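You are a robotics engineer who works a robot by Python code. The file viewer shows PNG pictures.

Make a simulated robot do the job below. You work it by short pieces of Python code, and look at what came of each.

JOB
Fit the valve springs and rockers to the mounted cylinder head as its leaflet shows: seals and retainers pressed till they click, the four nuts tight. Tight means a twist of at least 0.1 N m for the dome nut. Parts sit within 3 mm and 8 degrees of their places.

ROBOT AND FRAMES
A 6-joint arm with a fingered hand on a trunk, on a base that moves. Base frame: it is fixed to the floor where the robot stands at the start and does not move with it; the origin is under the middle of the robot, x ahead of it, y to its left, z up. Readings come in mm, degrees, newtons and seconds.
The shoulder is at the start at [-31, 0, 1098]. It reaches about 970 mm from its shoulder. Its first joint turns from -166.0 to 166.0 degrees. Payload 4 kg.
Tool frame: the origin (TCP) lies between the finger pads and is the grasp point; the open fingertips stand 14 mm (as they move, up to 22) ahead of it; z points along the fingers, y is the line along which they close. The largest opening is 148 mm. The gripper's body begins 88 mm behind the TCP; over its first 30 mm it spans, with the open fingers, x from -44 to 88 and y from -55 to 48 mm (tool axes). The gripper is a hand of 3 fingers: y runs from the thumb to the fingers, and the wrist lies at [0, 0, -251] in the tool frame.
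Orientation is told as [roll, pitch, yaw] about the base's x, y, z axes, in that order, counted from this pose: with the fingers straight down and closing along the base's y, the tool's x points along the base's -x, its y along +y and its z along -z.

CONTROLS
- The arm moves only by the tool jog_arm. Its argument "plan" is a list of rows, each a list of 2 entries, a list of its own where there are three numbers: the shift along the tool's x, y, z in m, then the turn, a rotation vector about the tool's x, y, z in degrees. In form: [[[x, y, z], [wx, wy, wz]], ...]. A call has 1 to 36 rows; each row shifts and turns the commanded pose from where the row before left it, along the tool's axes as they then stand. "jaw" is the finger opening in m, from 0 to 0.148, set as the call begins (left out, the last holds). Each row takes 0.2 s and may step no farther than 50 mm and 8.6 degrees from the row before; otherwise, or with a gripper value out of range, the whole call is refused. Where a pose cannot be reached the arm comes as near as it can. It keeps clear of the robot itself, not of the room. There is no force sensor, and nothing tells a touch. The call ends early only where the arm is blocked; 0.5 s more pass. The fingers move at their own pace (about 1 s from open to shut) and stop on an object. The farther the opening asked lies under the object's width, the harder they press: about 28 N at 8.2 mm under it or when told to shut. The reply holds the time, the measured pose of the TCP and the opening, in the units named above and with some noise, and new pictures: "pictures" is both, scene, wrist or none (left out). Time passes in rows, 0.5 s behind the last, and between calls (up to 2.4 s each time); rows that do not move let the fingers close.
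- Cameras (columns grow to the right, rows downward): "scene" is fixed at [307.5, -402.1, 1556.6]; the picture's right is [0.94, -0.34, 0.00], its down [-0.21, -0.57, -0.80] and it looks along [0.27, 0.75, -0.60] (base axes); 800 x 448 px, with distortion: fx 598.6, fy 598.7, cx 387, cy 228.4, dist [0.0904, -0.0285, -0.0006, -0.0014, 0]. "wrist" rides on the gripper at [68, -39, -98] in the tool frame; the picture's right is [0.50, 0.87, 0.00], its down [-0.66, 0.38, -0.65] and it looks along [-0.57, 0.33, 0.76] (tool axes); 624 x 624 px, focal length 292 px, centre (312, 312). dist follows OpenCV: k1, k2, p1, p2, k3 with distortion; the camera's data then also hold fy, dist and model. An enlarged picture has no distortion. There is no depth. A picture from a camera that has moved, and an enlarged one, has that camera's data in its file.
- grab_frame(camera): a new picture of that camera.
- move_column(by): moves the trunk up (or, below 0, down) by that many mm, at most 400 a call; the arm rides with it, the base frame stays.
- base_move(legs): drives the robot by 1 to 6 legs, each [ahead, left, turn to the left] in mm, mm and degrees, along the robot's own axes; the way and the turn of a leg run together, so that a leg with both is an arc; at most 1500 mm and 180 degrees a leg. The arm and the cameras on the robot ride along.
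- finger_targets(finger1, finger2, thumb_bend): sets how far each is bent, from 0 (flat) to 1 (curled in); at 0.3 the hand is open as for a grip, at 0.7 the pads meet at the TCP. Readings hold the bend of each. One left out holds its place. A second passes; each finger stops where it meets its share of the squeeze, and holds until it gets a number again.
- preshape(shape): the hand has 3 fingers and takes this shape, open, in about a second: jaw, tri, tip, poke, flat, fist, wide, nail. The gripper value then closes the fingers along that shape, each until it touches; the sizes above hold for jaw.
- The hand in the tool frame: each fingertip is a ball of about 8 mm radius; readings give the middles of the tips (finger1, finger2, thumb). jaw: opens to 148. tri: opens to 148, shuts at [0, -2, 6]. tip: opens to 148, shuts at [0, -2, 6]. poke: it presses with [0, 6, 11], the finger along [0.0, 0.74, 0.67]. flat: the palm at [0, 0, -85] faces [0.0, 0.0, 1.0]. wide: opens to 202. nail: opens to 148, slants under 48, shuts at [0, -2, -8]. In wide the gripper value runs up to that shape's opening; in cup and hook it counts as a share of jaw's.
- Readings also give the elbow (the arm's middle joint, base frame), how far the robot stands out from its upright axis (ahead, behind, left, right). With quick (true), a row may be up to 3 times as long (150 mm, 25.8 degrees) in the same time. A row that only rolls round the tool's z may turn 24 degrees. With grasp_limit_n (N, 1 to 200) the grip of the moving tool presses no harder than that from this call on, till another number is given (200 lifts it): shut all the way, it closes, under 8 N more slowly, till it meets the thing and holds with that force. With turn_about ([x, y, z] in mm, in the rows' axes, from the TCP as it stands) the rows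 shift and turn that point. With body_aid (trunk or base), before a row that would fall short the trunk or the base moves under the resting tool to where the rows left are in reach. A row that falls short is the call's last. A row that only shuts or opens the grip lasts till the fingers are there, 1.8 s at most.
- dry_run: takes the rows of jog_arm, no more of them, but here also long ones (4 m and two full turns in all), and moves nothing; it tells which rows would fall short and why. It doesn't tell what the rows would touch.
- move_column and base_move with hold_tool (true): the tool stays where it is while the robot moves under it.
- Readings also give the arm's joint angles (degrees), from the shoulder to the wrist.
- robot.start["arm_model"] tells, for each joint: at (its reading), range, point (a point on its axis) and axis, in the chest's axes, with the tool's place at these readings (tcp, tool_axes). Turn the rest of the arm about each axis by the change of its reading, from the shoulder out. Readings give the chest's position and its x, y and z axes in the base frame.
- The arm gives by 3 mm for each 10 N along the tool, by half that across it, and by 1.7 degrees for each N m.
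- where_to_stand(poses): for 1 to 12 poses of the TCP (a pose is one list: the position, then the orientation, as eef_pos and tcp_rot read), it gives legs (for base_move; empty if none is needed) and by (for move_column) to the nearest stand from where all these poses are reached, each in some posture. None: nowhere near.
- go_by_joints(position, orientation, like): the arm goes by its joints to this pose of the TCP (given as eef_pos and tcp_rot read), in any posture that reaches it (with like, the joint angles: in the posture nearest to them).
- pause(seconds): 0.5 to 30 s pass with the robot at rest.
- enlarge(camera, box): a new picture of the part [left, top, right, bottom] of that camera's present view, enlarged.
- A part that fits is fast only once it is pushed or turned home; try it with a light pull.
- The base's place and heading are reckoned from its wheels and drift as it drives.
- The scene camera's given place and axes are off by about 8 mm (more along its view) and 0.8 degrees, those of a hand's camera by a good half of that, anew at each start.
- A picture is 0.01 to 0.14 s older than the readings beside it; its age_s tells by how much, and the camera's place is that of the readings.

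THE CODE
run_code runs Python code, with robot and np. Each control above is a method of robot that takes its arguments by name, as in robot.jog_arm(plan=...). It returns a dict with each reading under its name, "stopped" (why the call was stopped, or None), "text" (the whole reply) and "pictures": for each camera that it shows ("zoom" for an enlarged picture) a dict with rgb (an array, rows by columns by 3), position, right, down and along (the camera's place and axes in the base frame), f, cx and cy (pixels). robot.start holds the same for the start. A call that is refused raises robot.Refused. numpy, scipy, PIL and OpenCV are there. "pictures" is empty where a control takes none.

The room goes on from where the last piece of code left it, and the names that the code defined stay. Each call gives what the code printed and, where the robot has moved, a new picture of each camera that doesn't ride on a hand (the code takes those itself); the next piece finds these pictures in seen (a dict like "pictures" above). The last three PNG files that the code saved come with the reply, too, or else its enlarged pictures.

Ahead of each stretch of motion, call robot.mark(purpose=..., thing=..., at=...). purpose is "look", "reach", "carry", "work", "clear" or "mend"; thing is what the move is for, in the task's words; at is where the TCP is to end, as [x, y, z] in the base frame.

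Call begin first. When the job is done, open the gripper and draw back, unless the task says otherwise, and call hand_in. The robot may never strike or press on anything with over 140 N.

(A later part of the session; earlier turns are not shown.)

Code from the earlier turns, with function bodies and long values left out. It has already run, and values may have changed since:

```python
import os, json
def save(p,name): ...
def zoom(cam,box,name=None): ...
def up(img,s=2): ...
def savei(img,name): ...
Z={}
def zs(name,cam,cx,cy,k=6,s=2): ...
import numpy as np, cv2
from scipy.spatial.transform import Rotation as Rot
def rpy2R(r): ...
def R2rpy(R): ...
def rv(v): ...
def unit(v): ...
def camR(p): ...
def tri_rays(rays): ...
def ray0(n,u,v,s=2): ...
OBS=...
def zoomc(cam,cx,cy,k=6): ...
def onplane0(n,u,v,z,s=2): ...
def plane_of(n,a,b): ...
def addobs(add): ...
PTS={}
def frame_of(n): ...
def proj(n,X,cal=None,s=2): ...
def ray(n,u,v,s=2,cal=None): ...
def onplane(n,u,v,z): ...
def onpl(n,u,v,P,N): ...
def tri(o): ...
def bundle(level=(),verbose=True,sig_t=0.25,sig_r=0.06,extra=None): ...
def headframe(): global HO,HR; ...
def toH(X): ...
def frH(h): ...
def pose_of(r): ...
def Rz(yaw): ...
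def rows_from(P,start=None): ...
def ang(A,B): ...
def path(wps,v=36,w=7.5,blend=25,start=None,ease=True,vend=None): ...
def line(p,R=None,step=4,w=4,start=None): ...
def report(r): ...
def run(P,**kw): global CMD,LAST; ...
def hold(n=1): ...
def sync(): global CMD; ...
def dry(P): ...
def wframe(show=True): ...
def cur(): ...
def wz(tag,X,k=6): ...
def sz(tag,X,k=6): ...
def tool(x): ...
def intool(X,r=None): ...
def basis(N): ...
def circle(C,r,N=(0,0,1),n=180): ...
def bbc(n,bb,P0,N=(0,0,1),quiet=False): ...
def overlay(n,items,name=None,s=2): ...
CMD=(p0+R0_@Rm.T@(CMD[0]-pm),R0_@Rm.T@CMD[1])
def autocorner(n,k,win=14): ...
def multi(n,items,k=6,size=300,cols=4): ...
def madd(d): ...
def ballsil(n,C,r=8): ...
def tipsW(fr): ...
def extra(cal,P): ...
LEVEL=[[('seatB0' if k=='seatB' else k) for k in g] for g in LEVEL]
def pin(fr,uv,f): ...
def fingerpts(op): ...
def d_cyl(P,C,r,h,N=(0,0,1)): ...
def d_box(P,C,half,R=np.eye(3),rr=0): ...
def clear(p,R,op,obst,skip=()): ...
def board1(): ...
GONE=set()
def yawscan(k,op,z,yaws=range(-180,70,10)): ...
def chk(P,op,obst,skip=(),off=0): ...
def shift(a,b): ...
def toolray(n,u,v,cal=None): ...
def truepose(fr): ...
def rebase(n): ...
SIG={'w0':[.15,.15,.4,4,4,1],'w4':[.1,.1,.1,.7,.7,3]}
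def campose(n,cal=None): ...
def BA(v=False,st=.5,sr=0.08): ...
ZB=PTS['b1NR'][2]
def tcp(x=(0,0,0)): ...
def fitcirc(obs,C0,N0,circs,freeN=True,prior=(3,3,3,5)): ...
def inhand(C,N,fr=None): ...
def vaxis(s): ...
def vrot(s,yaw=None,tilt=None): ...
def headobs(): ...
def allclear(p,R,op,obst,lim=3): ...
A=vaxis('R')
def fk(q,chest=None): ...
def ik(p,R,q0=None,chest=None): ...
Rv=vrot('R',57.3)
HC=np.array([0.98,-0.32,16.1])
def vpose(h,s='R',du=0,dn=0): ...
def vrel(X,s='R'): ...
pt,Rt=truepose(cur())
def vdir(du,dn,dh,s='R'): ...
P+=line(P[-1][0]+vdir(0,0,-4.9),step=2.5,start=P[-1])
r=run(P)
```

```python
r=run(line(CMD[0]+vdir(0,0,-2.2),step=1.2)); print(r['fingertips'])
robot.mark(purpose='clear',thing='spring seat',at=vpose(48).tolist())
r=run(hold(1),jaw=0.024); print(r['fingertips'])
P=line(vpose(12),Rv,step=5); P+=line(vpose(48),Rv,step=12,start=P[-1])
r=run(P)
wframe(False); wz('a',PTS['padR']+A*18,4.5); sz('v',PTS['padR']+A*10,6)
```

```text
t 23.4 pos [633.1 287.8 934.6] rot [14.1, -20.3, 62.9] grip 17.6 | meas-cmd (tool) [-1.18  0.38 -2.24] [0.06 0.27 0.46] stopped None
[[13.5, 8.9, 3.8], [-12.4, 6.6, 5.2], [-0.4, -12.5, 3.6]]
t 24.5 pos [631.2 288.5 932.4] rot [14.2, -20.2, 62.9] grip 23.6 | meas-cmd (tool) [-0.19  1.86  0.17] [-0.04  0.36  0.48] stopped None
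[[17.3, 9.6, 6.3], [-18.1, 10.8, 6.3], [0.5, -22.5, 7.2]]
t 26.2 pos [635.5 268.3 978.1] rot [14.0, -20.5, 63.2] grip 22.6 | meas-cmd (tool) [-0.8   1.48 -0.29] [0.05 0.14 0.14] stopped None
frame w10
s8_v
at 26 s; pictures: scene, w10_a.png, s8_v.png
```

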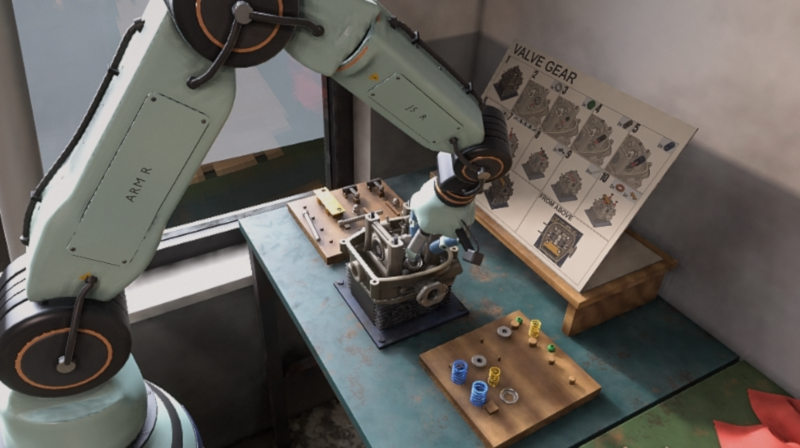

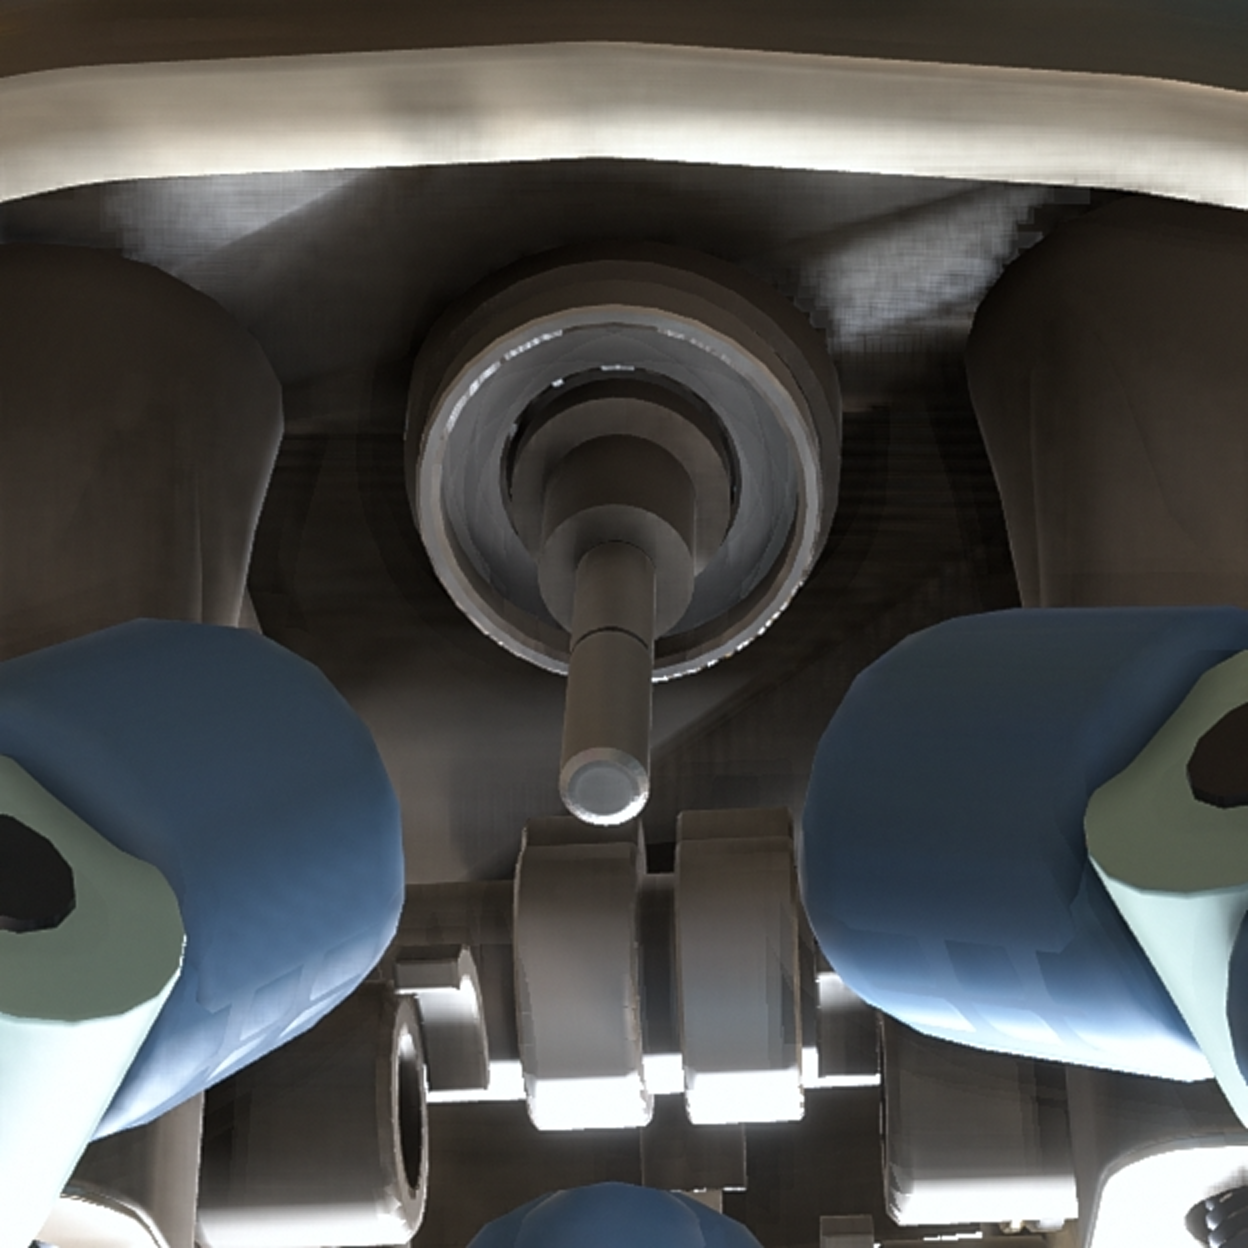

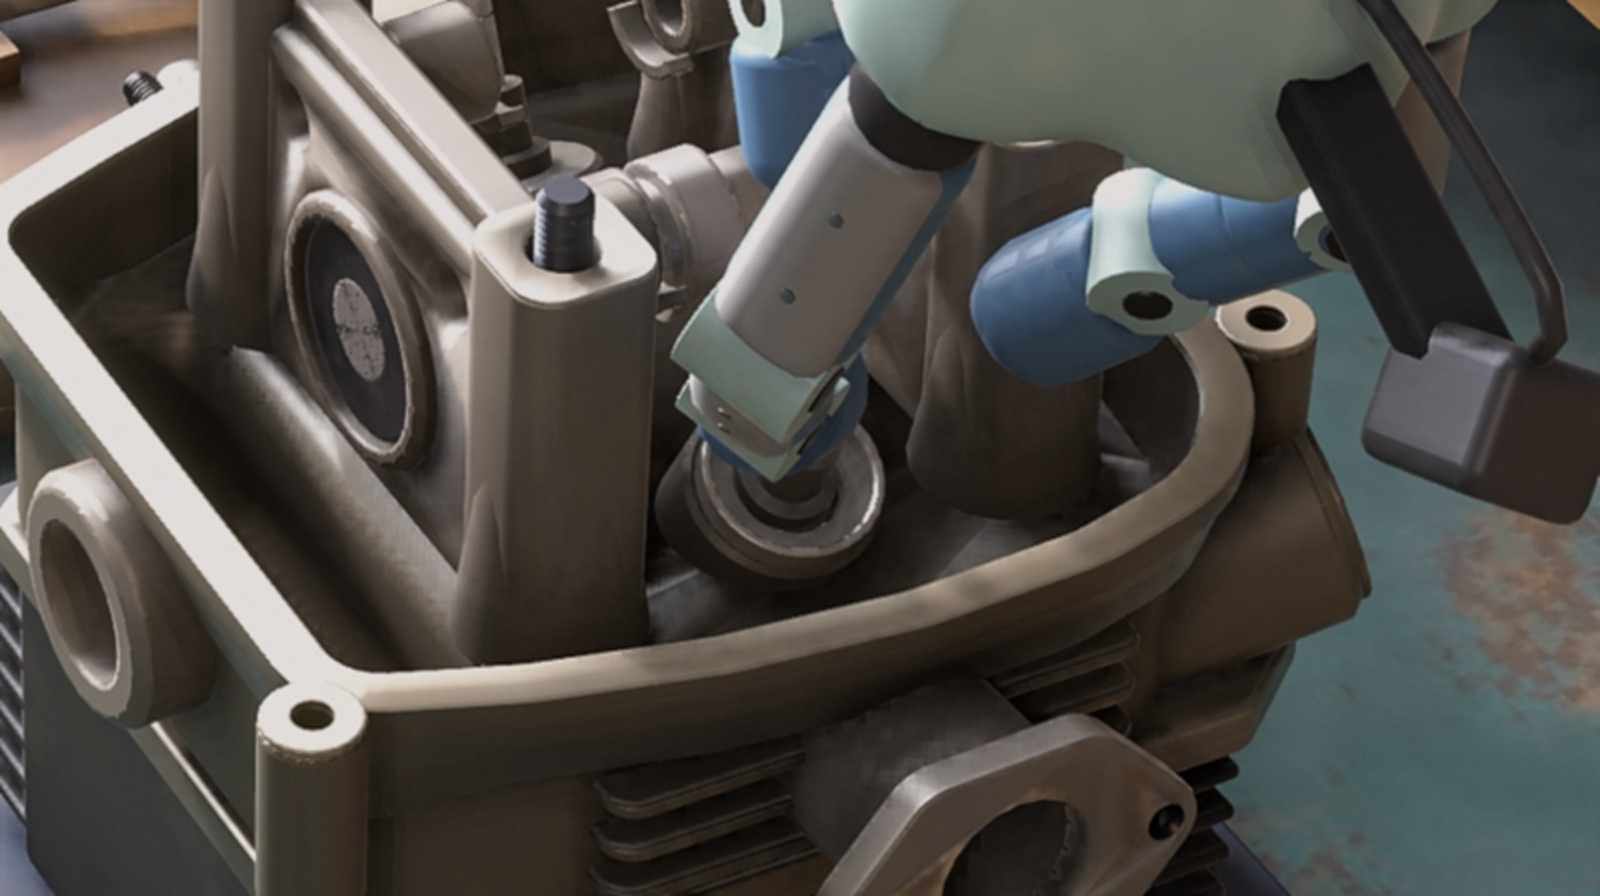

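```python
addobs({'w10_a':{'stemR':(604,790),'guideR':bbc('w10_a',(538,694,504,None),PTS['guideR'],A),'stepR':bbc('w10_a',(511,731,397,None),PTS['stepR'],A)},
        'w9_a':{'stemR':(611,1224),'guideR':bbc('w9_a',(503,768,631,None),PTS['guideR'],A)}})
SIG['w9']=[.2,.2,.2,1,1,1]
BA()
for k in ['stemR','guideR','stepR','padR']: print(k,toH(PTS[k]),vrel(PTS[k]))
C,N=fitcirc([('w10_a',0,(615,305)),('w10_a',0,(416,490)),('w10_a',0,(823,490)),('w10_a',0,(680,678)),('w10_a',0,(500,648)),('s8_v',0,(790,561)),('s8_v',0,(885,490)),('s8_v',0,(692,470))],PTS['padR'],A,[(13.15,4.0)]); print('seat',vrel(C),np.degrees(np.arccos(N@A)))
zs('s8_st','scene',600,290,4); os.remove('s8_st.png')
savei(np.hstack([Z['s8_st']['rgb'],up(Z['w1']['rgb'][290:402,220:332],4)]),'o.png')
```

```text
w10_a centre [633.91 286.77 930.33] dia 9.67 res [-0. -0. -0.]
w10_a centre [633.28 290.57 921.39] dia 14.23 res [-0. -0.  0.]
w9_a centre [632.55 286.64 930.36] dia 9.60 res [-0. -0.  0.]
cost 95.6 n 234
sc [ 0.24  0.96 -0.87  4.36 -7.17  8.73] [0.1  0.11 0.07 1.71 1.63 1.46]
wm [ 0.18  0.38  0.05  5.89  0.21 -0.07] [0.06 0.09 0.08 0.22 0.32 0.53]
w7 [-0.06 -0.17 -0.   -0.11 -0.79  0.02]
w8 [-0.06  0.19 -0.06  0.67  0.47 -0.51]
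w9 [ 0.02  0.06 -0.02  0.91  0.07  0.41]
w10 [ 0.02  0.02  0.02 -0.37  0.19  0.39]
head [626.37 331.9  983.44] 8.449023097185783
stemR [  0.41 -55.17 -30.48] [ 0.05  0.17 38.08]
guideR [  0.41 -44.89 -53.05] [ 0.05  0.05 13.28]
stepR [  0.37 -41.01 -62.  ] [ 0.01 -0.19  3.53]
padR [  0.36 -39.36 -65.13] [0. 0. 0.]
res px [-2.  2. -0.  2. -2.  4.  4.  4.] sd [0.2  0.09 0.37 0.68 1.53]
seat [ 0.34 -0.12 -0.31] 5.852238567523499
at 26 s; pictures: o.png
```

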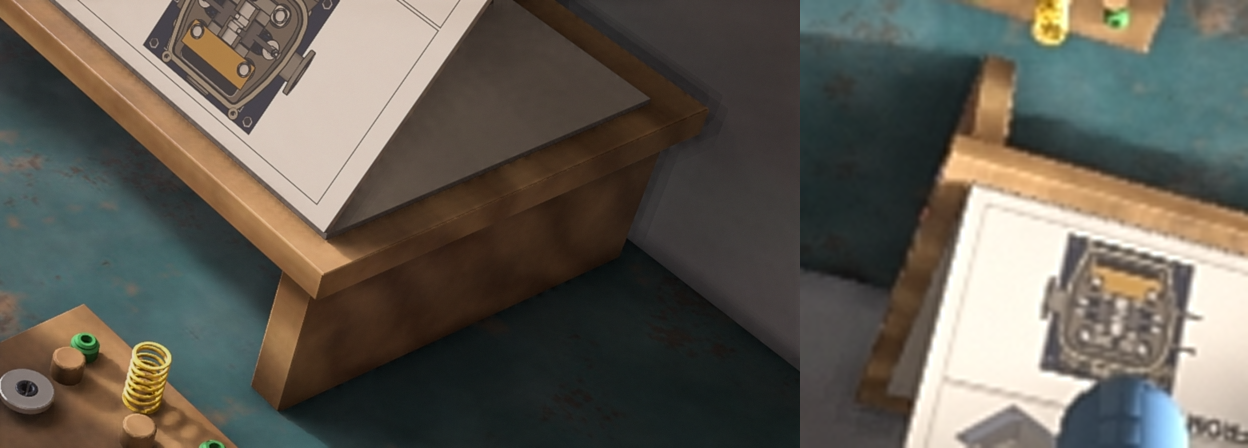

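```python
f=lambda x,y:((220+(x-800)/4)*2,(290+y/4)*2)
c1=tri({'s8_st':(322*2,277*2),'w1':f(950,157)}); c2=tri({'s8_st':(328*2,234*2),'w1':f(972,186)}); c3=tri({'s8_st':(280*2,410*2),'w1_board':(505,1195)}); c4=tri({'w1':(886,756),'w0':(851,856)})
print(c1,c2,c3,c4)
SC=c1[0]; Rs=rv([0,0,8.5])
_b1=board1
def board1():
    o=_b1(); o['stand']=lambda P:d_box(P,SC+Rs@[100,200,-8],[100,200,8],Rs); o['standleg']=lambda P:d_box(P,c3[0]+Rs@[90,8,40],[90,8,40],Rs)
    o['leaflet']=lambda P:d_box(P,c2[0]+Rs@rv([0,30,0])@[2,200,130],[2,200,130],Rs@rv([0,30,0])); return o
_fp=fingerpts
def fingerpts(op):
    Q,RR=_fp(op); return np.vstack([Q,[[68,-39,-104],[80,-46,-112],[0,0,-115],[0,0,-150]]]),np.r_[RR,20,20,52,50]
for k in ['sealA','sealB']:
    for op in (19,):
        yawscan(k,op,ZB+16,range(-70,75,10))
```

```text
(array([858.65, 140.02, 895.09]), [1.69, 1.69]) (array([871.99, 157.75, 897.21]), [0.04, 0.04]) (array([867.98, 152.03, 800.07]), [0.23, 0.23]) (array([785.5 , 572.69, 899.4 ]), [0.52, 0.52])
sealA [(-70, -1.4, 'yelB:f0.1'), (-60, -7.6, 'yelB:f0.1'), (-50, -11.6, 'yelB:f0.0'), (-40, -10.6, 'yelB:f0.0'), (-30, -6.0, 'yelB:f0.1'), (-20, -3.9, 'peg3:f0.0'), (-10, -8.2, 'stand:f1.2'), (0, -5.8, 'stand:f1.2'), (10, -2.1, 'peg3:f0.0'), (20, 1.1, 'peg3:f0.0'), (30, 4.7, 'peg3:f0.0'), (40, 4.9, 'yelB:f1.0'), (50, -1.4, 'yelB:f1.1'), (60, -7.6, 'yelB:f1.1'), (70, -11.6, 'yelB:f1.0')]
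sealB [(-70, -8.3, 'peg4:f2.0'), (-60, -8.3, 'peg4:f2.0'), (-50, -8.3, 'peg4:f2.0'), (-40, -8.3, 'peg4:f2.0'), (-30, -6.6, 'peg4:f2.0'), (-20, -3.9, 'peg4:f2.0'), (-10, -2.9, 'yelB:f2.0'), (0, -7.8, 'yelB:f2.0'), (10, -10.9, 'yelB:f2.0'), (20, -10.9, 'yelB:f2.0'), (30, -8.5, 'yelB:f2.0'), (40, -8.3, 'peg4:f0.0'), (50, -8.3, 'peg4:f0.0'), (60, -8.3, 'peg4:f0.0'), (70, -8.3, 'peg4:f0.0')]
at 26 s; pictures: none, as the robot has not moved
```

```python
yawscan('sealA',23,ZB+16,range(29,44,3))
def reach_board(k,yaw,ztcp,op,thing,via=None,v=34,lift=30,jaw=None,extra_obst={}):
    g=np.array([PTS[k][0],PTS[k][1],ztcp]); R=Rz(yaw)
    P=path((via or [])+[(g+[0,0,lift+25],R),(g+[0,0,14],R)],v=v,blend=18)
    P+=line(g,R,step=4.7,start=P[-1])
    w=chk(P,op,{**headobs(),**board1(),**extra_obst},[k])
    if w<0.8: raise RuntimeError('too close')
    robot.mark(purpose='reach',thing=thing,at=g.tolist())
    r=run(P,**({'jaw':jaw} if jaw else {})); print(r['fingertips']); wframe(False); return g
g=reach_board('sealA',35,ZB+16.3,23,'valve stem seal',via=[(CMD[0]+A*18+[8,-12,0],vrot('R',55,22)),(np.array([760,150,940.]),Rz(40))])
def small(n,crop=None):
    im=Z[n]['rgb']; os.remove(n+'.png') if os.path.exists(n+'.png') else None; savei(im,n+'.png')
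wz('a',tcp([0,0,10]),4); small(cur()+'_a')
```

```text
sealA [(29, 4.2, 'peg3:f0.0'), (32, 5.3, 'peg3:f0.0'), (35, 6.5, 'peg3:f0.0'), (38, 6.3, 'yelB:f1.0'), (41, 4.4, 'yelB:f1.0')]
rows 13 least clearance (6.5, 'peg3:f0.0', 12)
t 29.2 pos [808.6 121.1 835.3] rot [0.2, -0.1, 35.1] grip 22.6 | meas-cmd (tool) [ 2.32 -0.02  0.61] [-0.2 -0.1 -0.1] stopped None
[[17.3, 9.6, 6.3], [-18.1, 10.8, 6.3], [0.2, -20.0, 6.1]]
frame w11
at 29 s; pictures: scene, w11_a.png
```

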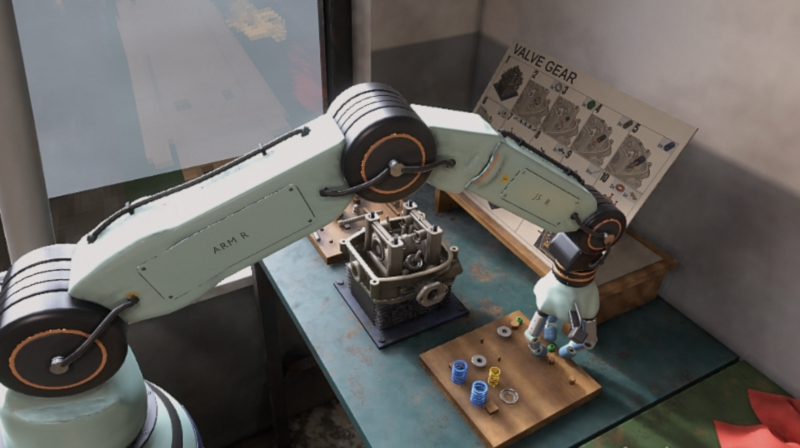

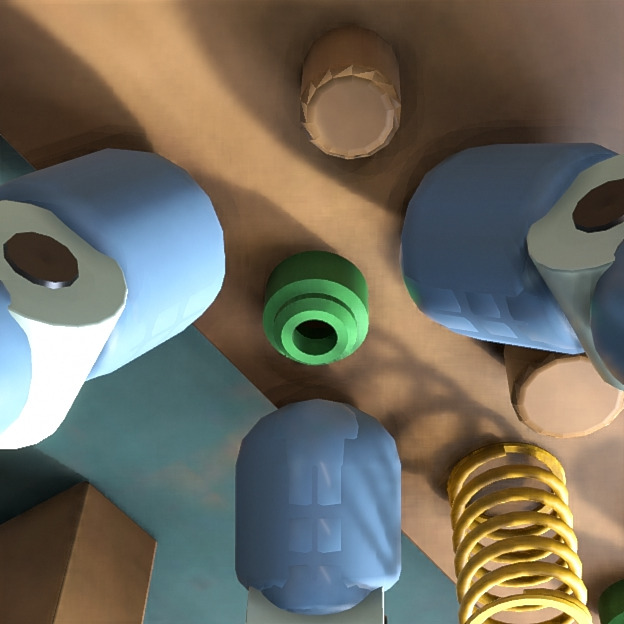

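```python
r=run(hold(1),jaw=0.0,grasp_limit_n=8); print(r['fingertips'])
robot.mark(purpose='carry',thing='valve stem seal',at=(g+[0,0,32]).tolist())
r=run(line(g+[0,0,32],step=8)); print(r['fingertips'])
wframe(False); wz('a',tcp([0,0,10]),6); sz('hand',tcp([0,0,10]),6)
```

```text
t 30.5 pos [810.1 121.9 838.2] rot [0.2, -0.1, 35.1] grip 6.2 | meas-cmd (tool) [ 0.63 -0.23 -2.29] [-0.2 -0.1 -0.1] stopped None
[[7.2, 4.5, 5.1], [-8.4, 3.9, 4.6], [-0.5, -9.4, 5.4]]
t 31.8 pos [809.  123.4 865.7] rot [0.2, -0.1, 35.1] grip 0.2 | meas-cmd (tool) [0.68 1.63 2.21] [-0.2 -0.1 -0.1] stopped None
[[4.9, 2.6, 6.3], [-6.0, 2.5, 6.0], [-0.1, -6.2, 6.6]]
frame w12
s9_hand
at 32 s; pictures: scene, w12_a.png, s9_hand.png
```

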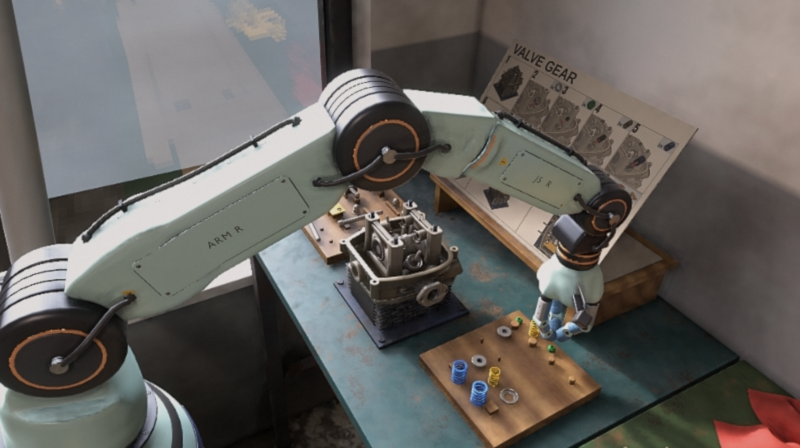

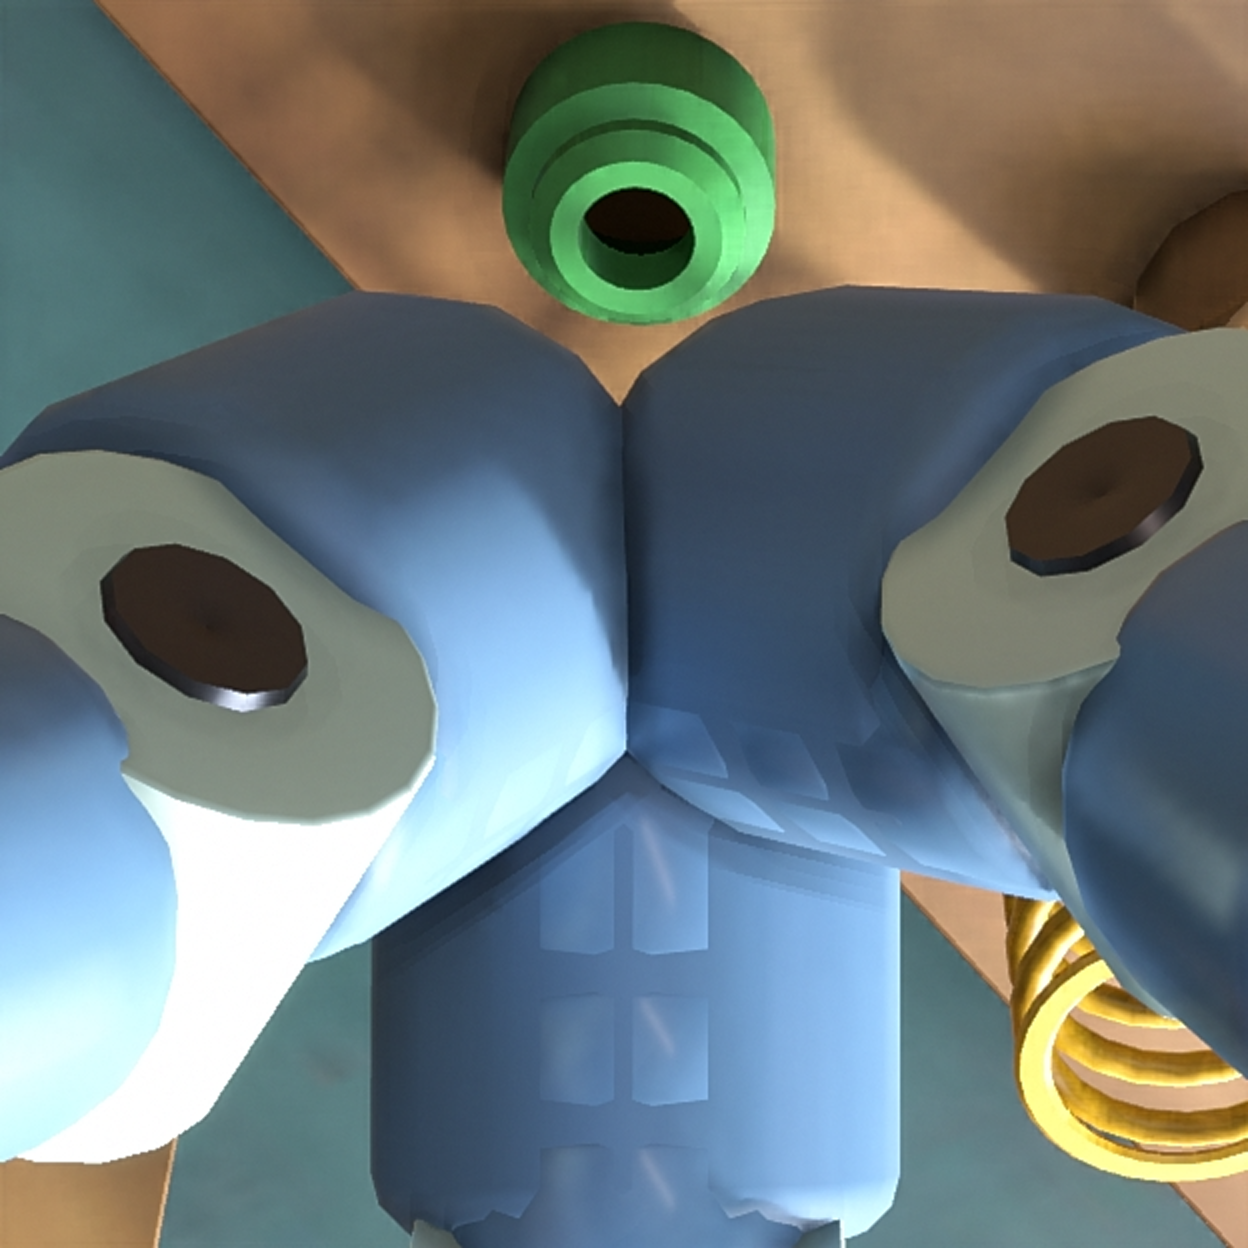

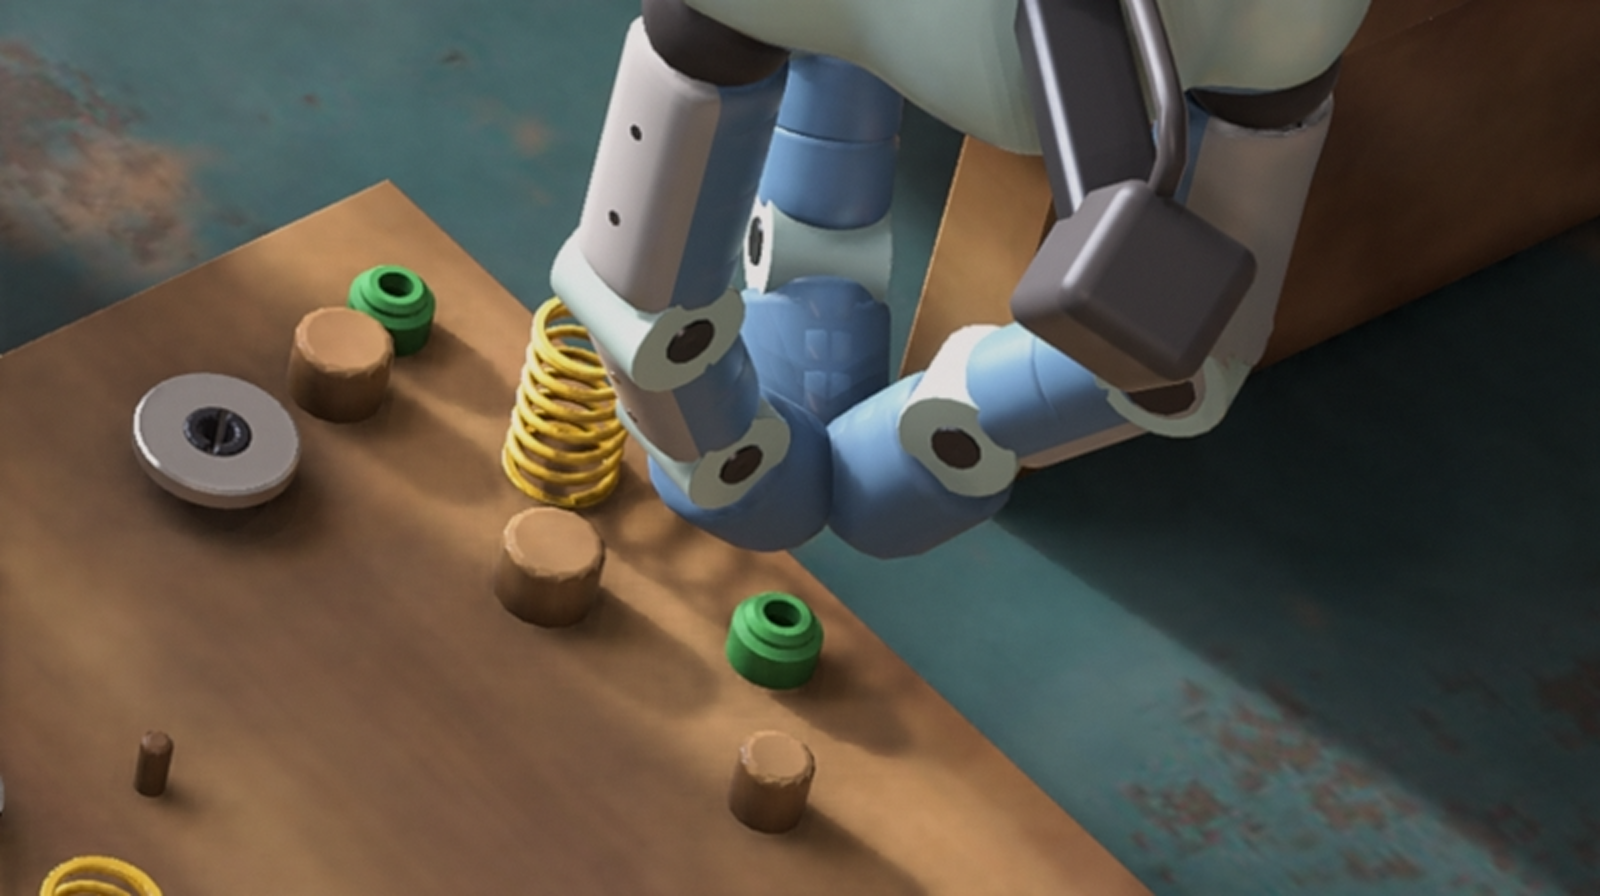

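```python
SHAPE='jaw'
def fingerpts(op):
    r=op/2+8; P=[];RR=[]
    for f,az in enumerate([30,150,270]):
        e=np.array([np.cos(np.radians(az)),np.sin(np.radians(az)),0]); z=np.array([0,0,1.])
        if SHAPE=='nail' and op<=48:
            J=[e*r+z*-8.5,e*(r+21.5)+z*-14.5,e*(63+.6*(r-27.5))+z*(-45-.2*(r-27.5)),e*36+z*-95]
        else:
            s=np.interp(r,[8,26,82],[14,9.5,-6]) if f==2 else np.interp(r,[8,26,82],[18,16,-6])
            J=[e*r+z*6,e*(r+s)+z*(6-np.sqrt(22.3**2-s*s)),e*np.interp(r,[8,26,82],[46,54,65])+z*np.interp(r,[8,26,82],[-38,-40.5,-48]),e*36+z*-95]
        for a,b,r0,r1 in zip(J[:-1],J[1:],[8,9,10.5],[9,10.5,11]):
            t=np.linspace(0,1,12)[:,None]; P.append(a+(b-a)*t); RR.append(r0+(r1-r0)*t[:,0])
    return np.vstack(P+[[[68,-39,-104],[80,-46,-112],[0,0,-115],[0,0,-150]]]),np.r_[np.concatenate(RR),20,20,52,50]
addobs({'w12_a':{'yelB':bbc('w12_a',(1016,None,None,1181),PTS['yelB']) if False else OBS['yelB']['w6_a']}}) if False else None
print('seal now',tri({'s9_hand':(779,612),'w12_a':(637,238)}),onplane('s9_hand',779,612,PTS['sealA'][2]),'was',PTS['sealA'])
PTS['sealA']=onplane('s9_hand',779,612,PTS['sealA'][2]); OBS['sealA0']=OBS.pop('sealA'); LEVEL=[[('sealA0' if k=='sealA' else k) for k in g] for g in LEVEL]
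back=np.array([790,118,880.]); print(clear(back,Rz(35),148,board1()))
SHAPE='nail'; yawscan('sealA',22,ZB+1,range(26,47,3)); SHAPE='jaw'
```

```text
seal now (array([811.76, 123.68, 825.9 ]), [0.06, 0.06]) [810.12 121.85 828.34] was [810.49 122.45 828.34]
(18.3, 'stand:f1.0')
sealA [(26, 3.2, 'peg3:f0.0'), (29, 4.5, 'peg3:f0.0'), (32, 5.8, 'peg3:f0.0'), (35, 7.0, 'peg3:f0.0'), (38, 6.7, 'yelB:f1.0'), (41, 4.9, 'yelB:f1.0'), (44, 3.0, 'yelB:f1.0')]
at 32 s; pictures: none, as the robot has not moved
```

```python
g=np.array([PTS['sealA'][0],PTS['sealA'][1],ZB+1.0]); print(ZB)
robot.mark(purpose='mend',thing='valve stem seal',at=g.tolist())
run(line(np.array([797,119,877.]),step=9))
LAST=robot.preshape(shape='nail'); SHAPE='nail'
P=line(CMD[0]+[2,0.5,-2],step=.8); P+=path([(g+[0,0,24],Rz(35)),(g+[0,0,12],Rz(35))],v=12,blend=6,start=P[-1]); P+=line(g,step=4,start=P[-1])
chk(P,22,board1(),['sealA'])
r=run(P,jaw=0.022); print(r['fingertips'])
wframe(False); wz('a',tcp([0,0,-5]),4); small(cur()+'_a')
```

```text
819.6083634316863
t 32.6 pos [793.9 119.  875.7] rot [0.2, -0.1, 35.1] grip 0.2 | meas-cmd (tool) [2.54 1.78 1.3 ] [-0.2 -0.1 -0.1] stopped None
rows 12 least clearance (7.0, 'peg3:f0.0', 11)
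t 38.4 pos [809.2 121.5 820.9] rot [0.2, -0.1, 35.1] grip 21.5 | meas-cmd (tool) [ 0.96  0.24 -0.29] [-0.2 -0.1 -0.1] stopped None
[[16.1, 8.6, -8.2], [-16.7, 9.1, -7.7], [0.0, -18.5, -8.3]]
frame w13
at 38 s; pictures: scene, w13_a.png
```

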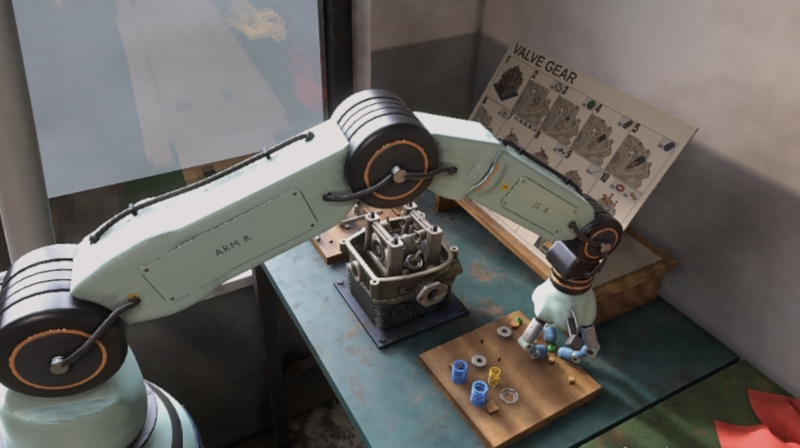

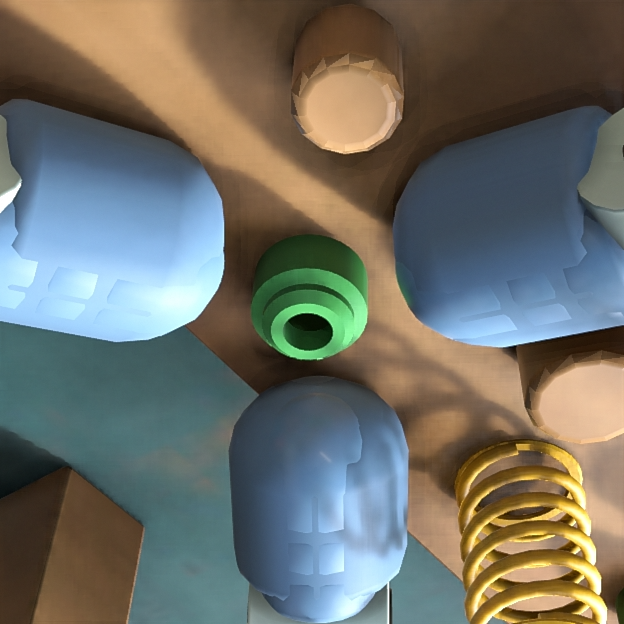

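```python
r=run(line(CMD[0]+[0,0,-1.0],step=2)); print(r['fingertips'])
r=run(hold(1),jaw=0.0,grasp_limit_n=5); print(r['fingertips'])
g=CMD[0].copy()
if r['grip_width']>6:
    robot.mark(purpose='carry',thing='valve stem seal',at=(g+[0,0,40]).tolist())
    r=run(line(g+[-3,0,40],step=8)); print(r['fingertips'])
wframe(False); wz('a',tcp([0,0,-4]),6); sz('hand',tcp([0,0,0]),6)
```

```text
t 38.8 pos [809.2 121.5 820.7] rot [0.2, -0.1, 35.1] grip 21.8 | meas-cmd (tool) [ 0.96  0.24 -1.09] [-0.2 -0.1 -0.1] stopped None
[[16.1, 8.6, -8.2], [-16.7, 9.1, -7.7], [0.0, -18.5, -8.3]]
t 39.5 pos [809.1 121.5 820.7] rot [0.2, -0.1, 35.1] grip 9.3 | meas-cmd (tool) [ 1.04  0.3  -1.09] [-0.2 -0.1 -0.1] stopped None
[[11.0, 6.6, -8.3], [-11.3, 6.2, -8.3], [0.7, -11.5, -8.4]]
t 41.2 pos [804.6 122.3 859.4] rot [0.2, -0.1, 35.1] grip 8.4 | meas-cmd (tool) [1.81 1.81 0.21] [-0.2 -0.1 -0.1] stopped None
[[9.9, 4.9, -8.9], [-9.7, 7.0, -8.8], [0.0, -11.4, -8.9]]
frame w14
s10_hand
at 41 s; pictures: scene, w14_a.png, s10_hand.png
```

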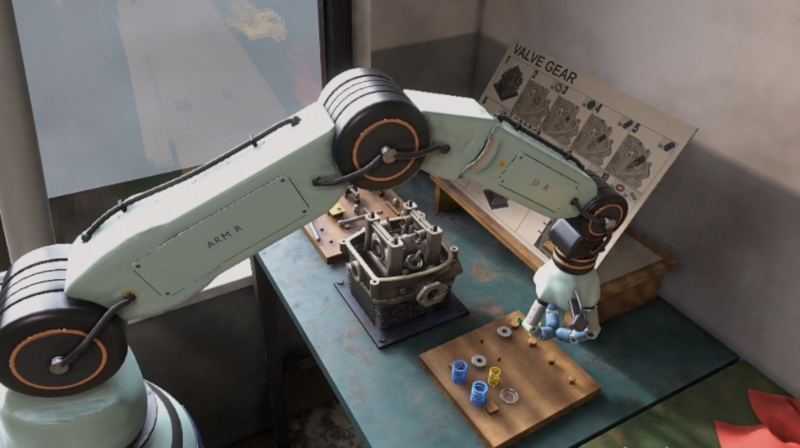

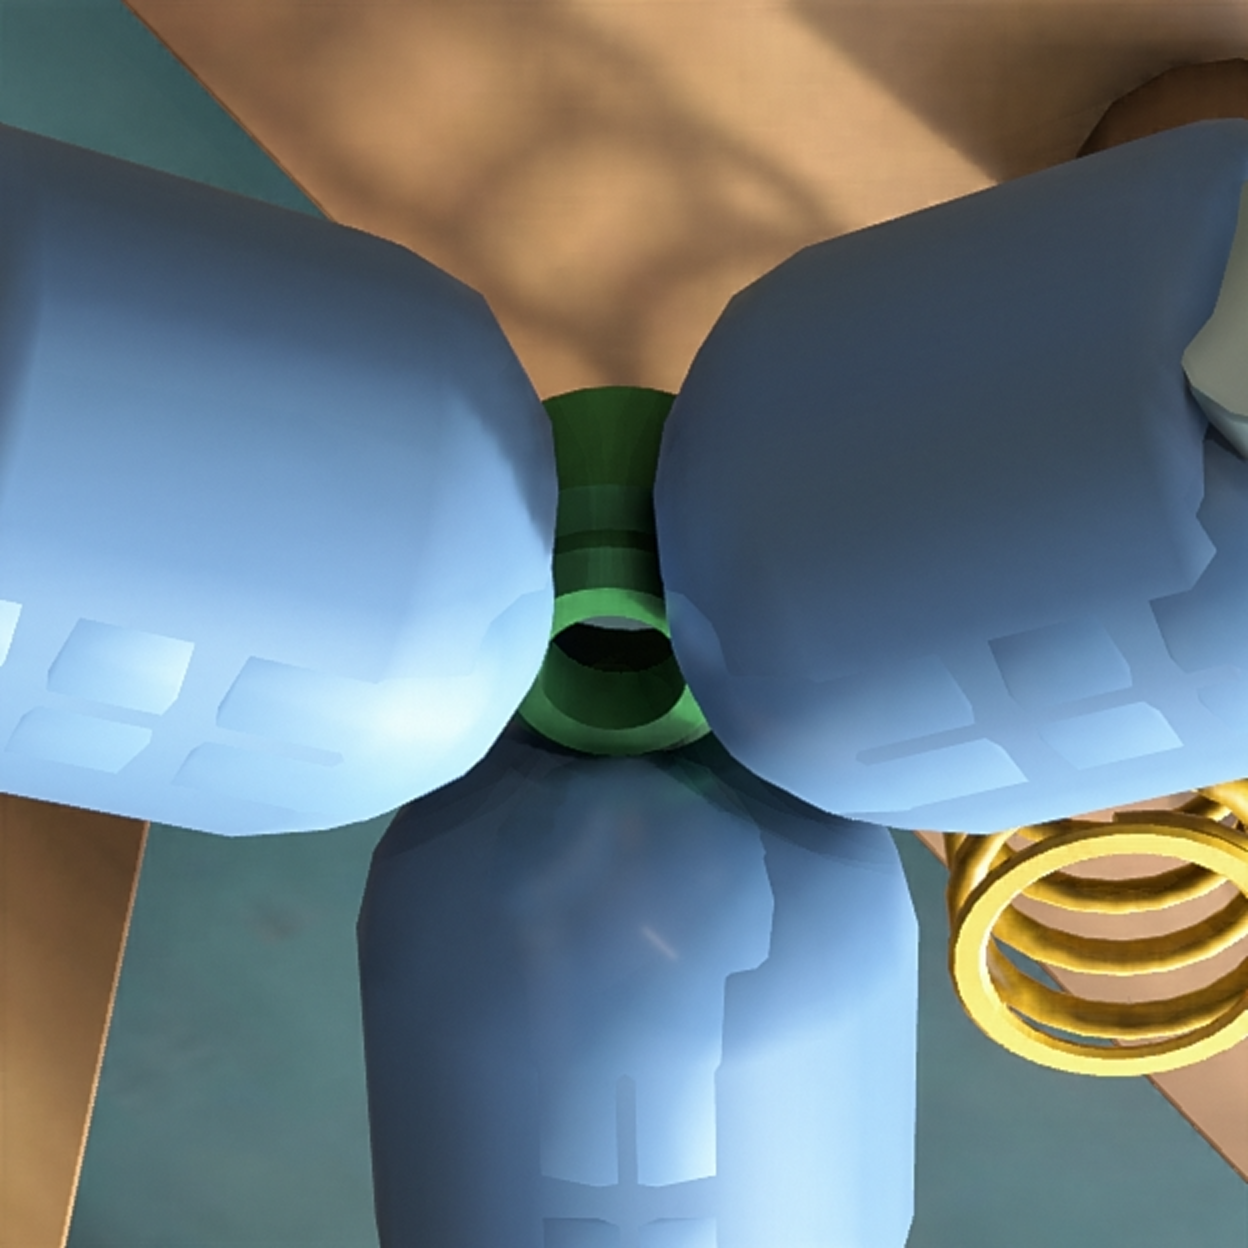

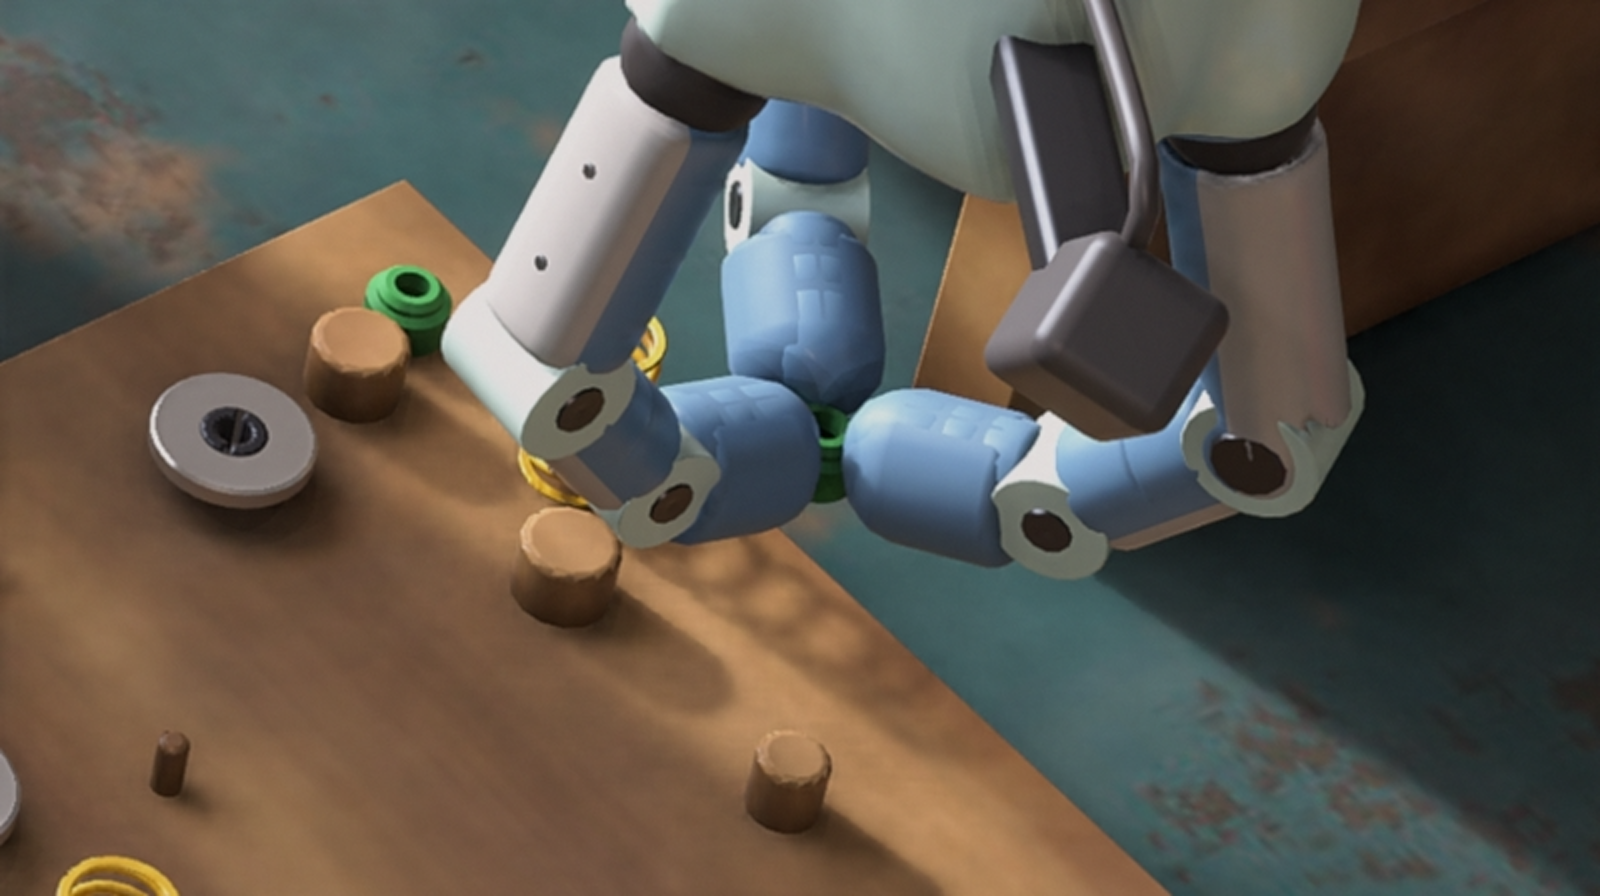

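```python
addobs({'w14_a':{}})
# size of the seal, from the picture where it stood on the board
bbc('w12_a',(581,695,187,289),PTS['sealA']); c=bbc.C.copy(); bbc('w12_a',(550,722,161,312),PTS['sealA'])
for h in (5,5.5,6,6.5):
    bbc('w12_a',(502,776,82,324),[0,0,ZB+h],quiet=True); print(h,bbc.C-c,bbc.d)
q=proj('w12_a',circle([c[0],c[1],ZB],6.1)); print('bottom edge',q[:,1].min(),'seen 22; top h',c[2]-ZB)
```

```text
w12_a centre [811.01 122.57 828.34] dia 5.08 res [-0.3  0.3  0.3 -0.3]
w12_a centre [811.07 122.49 828.34] dia 7.60 res [ 0.3 -0.3 -0.3  0.3]
5 [ 0.27  0.39 -3.74] 12.352224274275972
5.5 [ 0.13  0.15 -3.24] 12.308573913955167
6 [-0.01 -0.09 -2.74] 12.26492355137839
6.5 [-0.15 -0.34 -2.24] 12.221273216097272
bottom edge 21.307578904358593 seen 22; top h 8.73615465773753
at 41 s; pictures: none, as the robot has not moved
```

```python
SEAL=[(6.14,0),(6.14,5.8),(3.8,8.74),(2.54,8.74)]
so=[('w14_a',0,(618,386)),('w14_a',0,(545,400)),('w14_a',0,(675,393)),('w14_a',1,(610,485)),('w14_a',2,(612,588)),('w14_a',2,(615,755)),('w14_a',2,(530,722)),('w14_a',2,(700,736)),('w14_a',3,(612,616)),('w14_a',3,(617,730)),('w14_a',3,(545,675)),('w14_a',3,(687,678)),('w14_a',3,(560,636)),('w14_a',3,(668,635))]
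C,N=fitcirc(so,tcp([0,0,.8]),[0,0,1],SEAL,prior=(1,1,.5,3)); HC,HN=inhand(C,N)
print('scene: top',proj('s10_hand',C+N*8.74),'bottom edge',proj('s10_hand',circle(C,6.14,N))[:,1].max())
GONE.add('sealA')
Rv=vrot('R',57.8); ho=headobs()
for h in [40,30,25,20,15,10,7]:
    print(h,allclear(vpose(h),Rv,7,ho),ik(vpose(h),Rv)[0][-1])
```

```text
res px [-1.  1. -2. -4.  1. -4. -0.  3.  2. -1. -2. -3.  0.  1.] sd [0.18 0.17 0.26 0.5  0.84]
in hand [-0.65  0.42  2.65] axis [ 0.01 -0.03 -1.  ] tilt 1.9
scene: top [829.25 423.41] bottom edge 502.50932880113055
40 [] -173.3
30 [] -173.7
25 [] -173.9
20 [] -174.1
15 ['cradleFR:f1.0 1.7'] -174.4
10 ['cradleFR:f1.0 1.3', 'rim:f2.0 1.5'] -174.6
7 ['cradleFR:f1.0 1.1', 'rim:f2.1 0.1'] -174.7
at 41 s; pictures: none, as the robot has not moved
```

```python
Rv=vrot('R',57.5); A=vaxis('R')
def carry_R(h,thing,op,first):
    g=vpose(h)
    P=path(first+[(g+A*24+[12,-22,-2],vrot('R',55,21)),(g+A*14,Rv),(g+A*5,Rv)],v=32,blend=18); P+=line(g,Rv,step=5,start=P[-1])
    w=chk(P,op,{**headobs(),**board1()})
    if w<2: raise RuntimeError('close')
    robot.mark(purpose='carry',thing=thing,at=vpose(10).tolist())
    r=run(P); print(r['fingertips'],r['joint angles']); wframe(False)
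carry_R(52,'valve stem seal',7,[(CMD[0]+[-30,10,45],Rz(42))])
wz('a',PTS['stemR']-A*8,6); multi('wrist',[(k,PTS[k]) for k in ['earNR','earFR','studNL','studFL']])
```

```text
rows 11 least clearance (16.9, 'stand:f1.1', 0)
t 43.7 pos [634.8 272.1 966.4] rot [14.0, -20.7, 63.3] grip 8.3 | meas-cmd (tool) [-1.13  1.67  2.17] [-0.03 -0.    0.08] stopped None
[[9.9, 4.9, -8.9], [-9.7, 7.0, -8.8], [0.0, -11.4, -8.9]] [-4.1, 20.2, 0.0, 105.0, 31.1, 52.3, -172.2]
frame w15
at 44 s; pictures: scene, w15_a.png, multi.png
```

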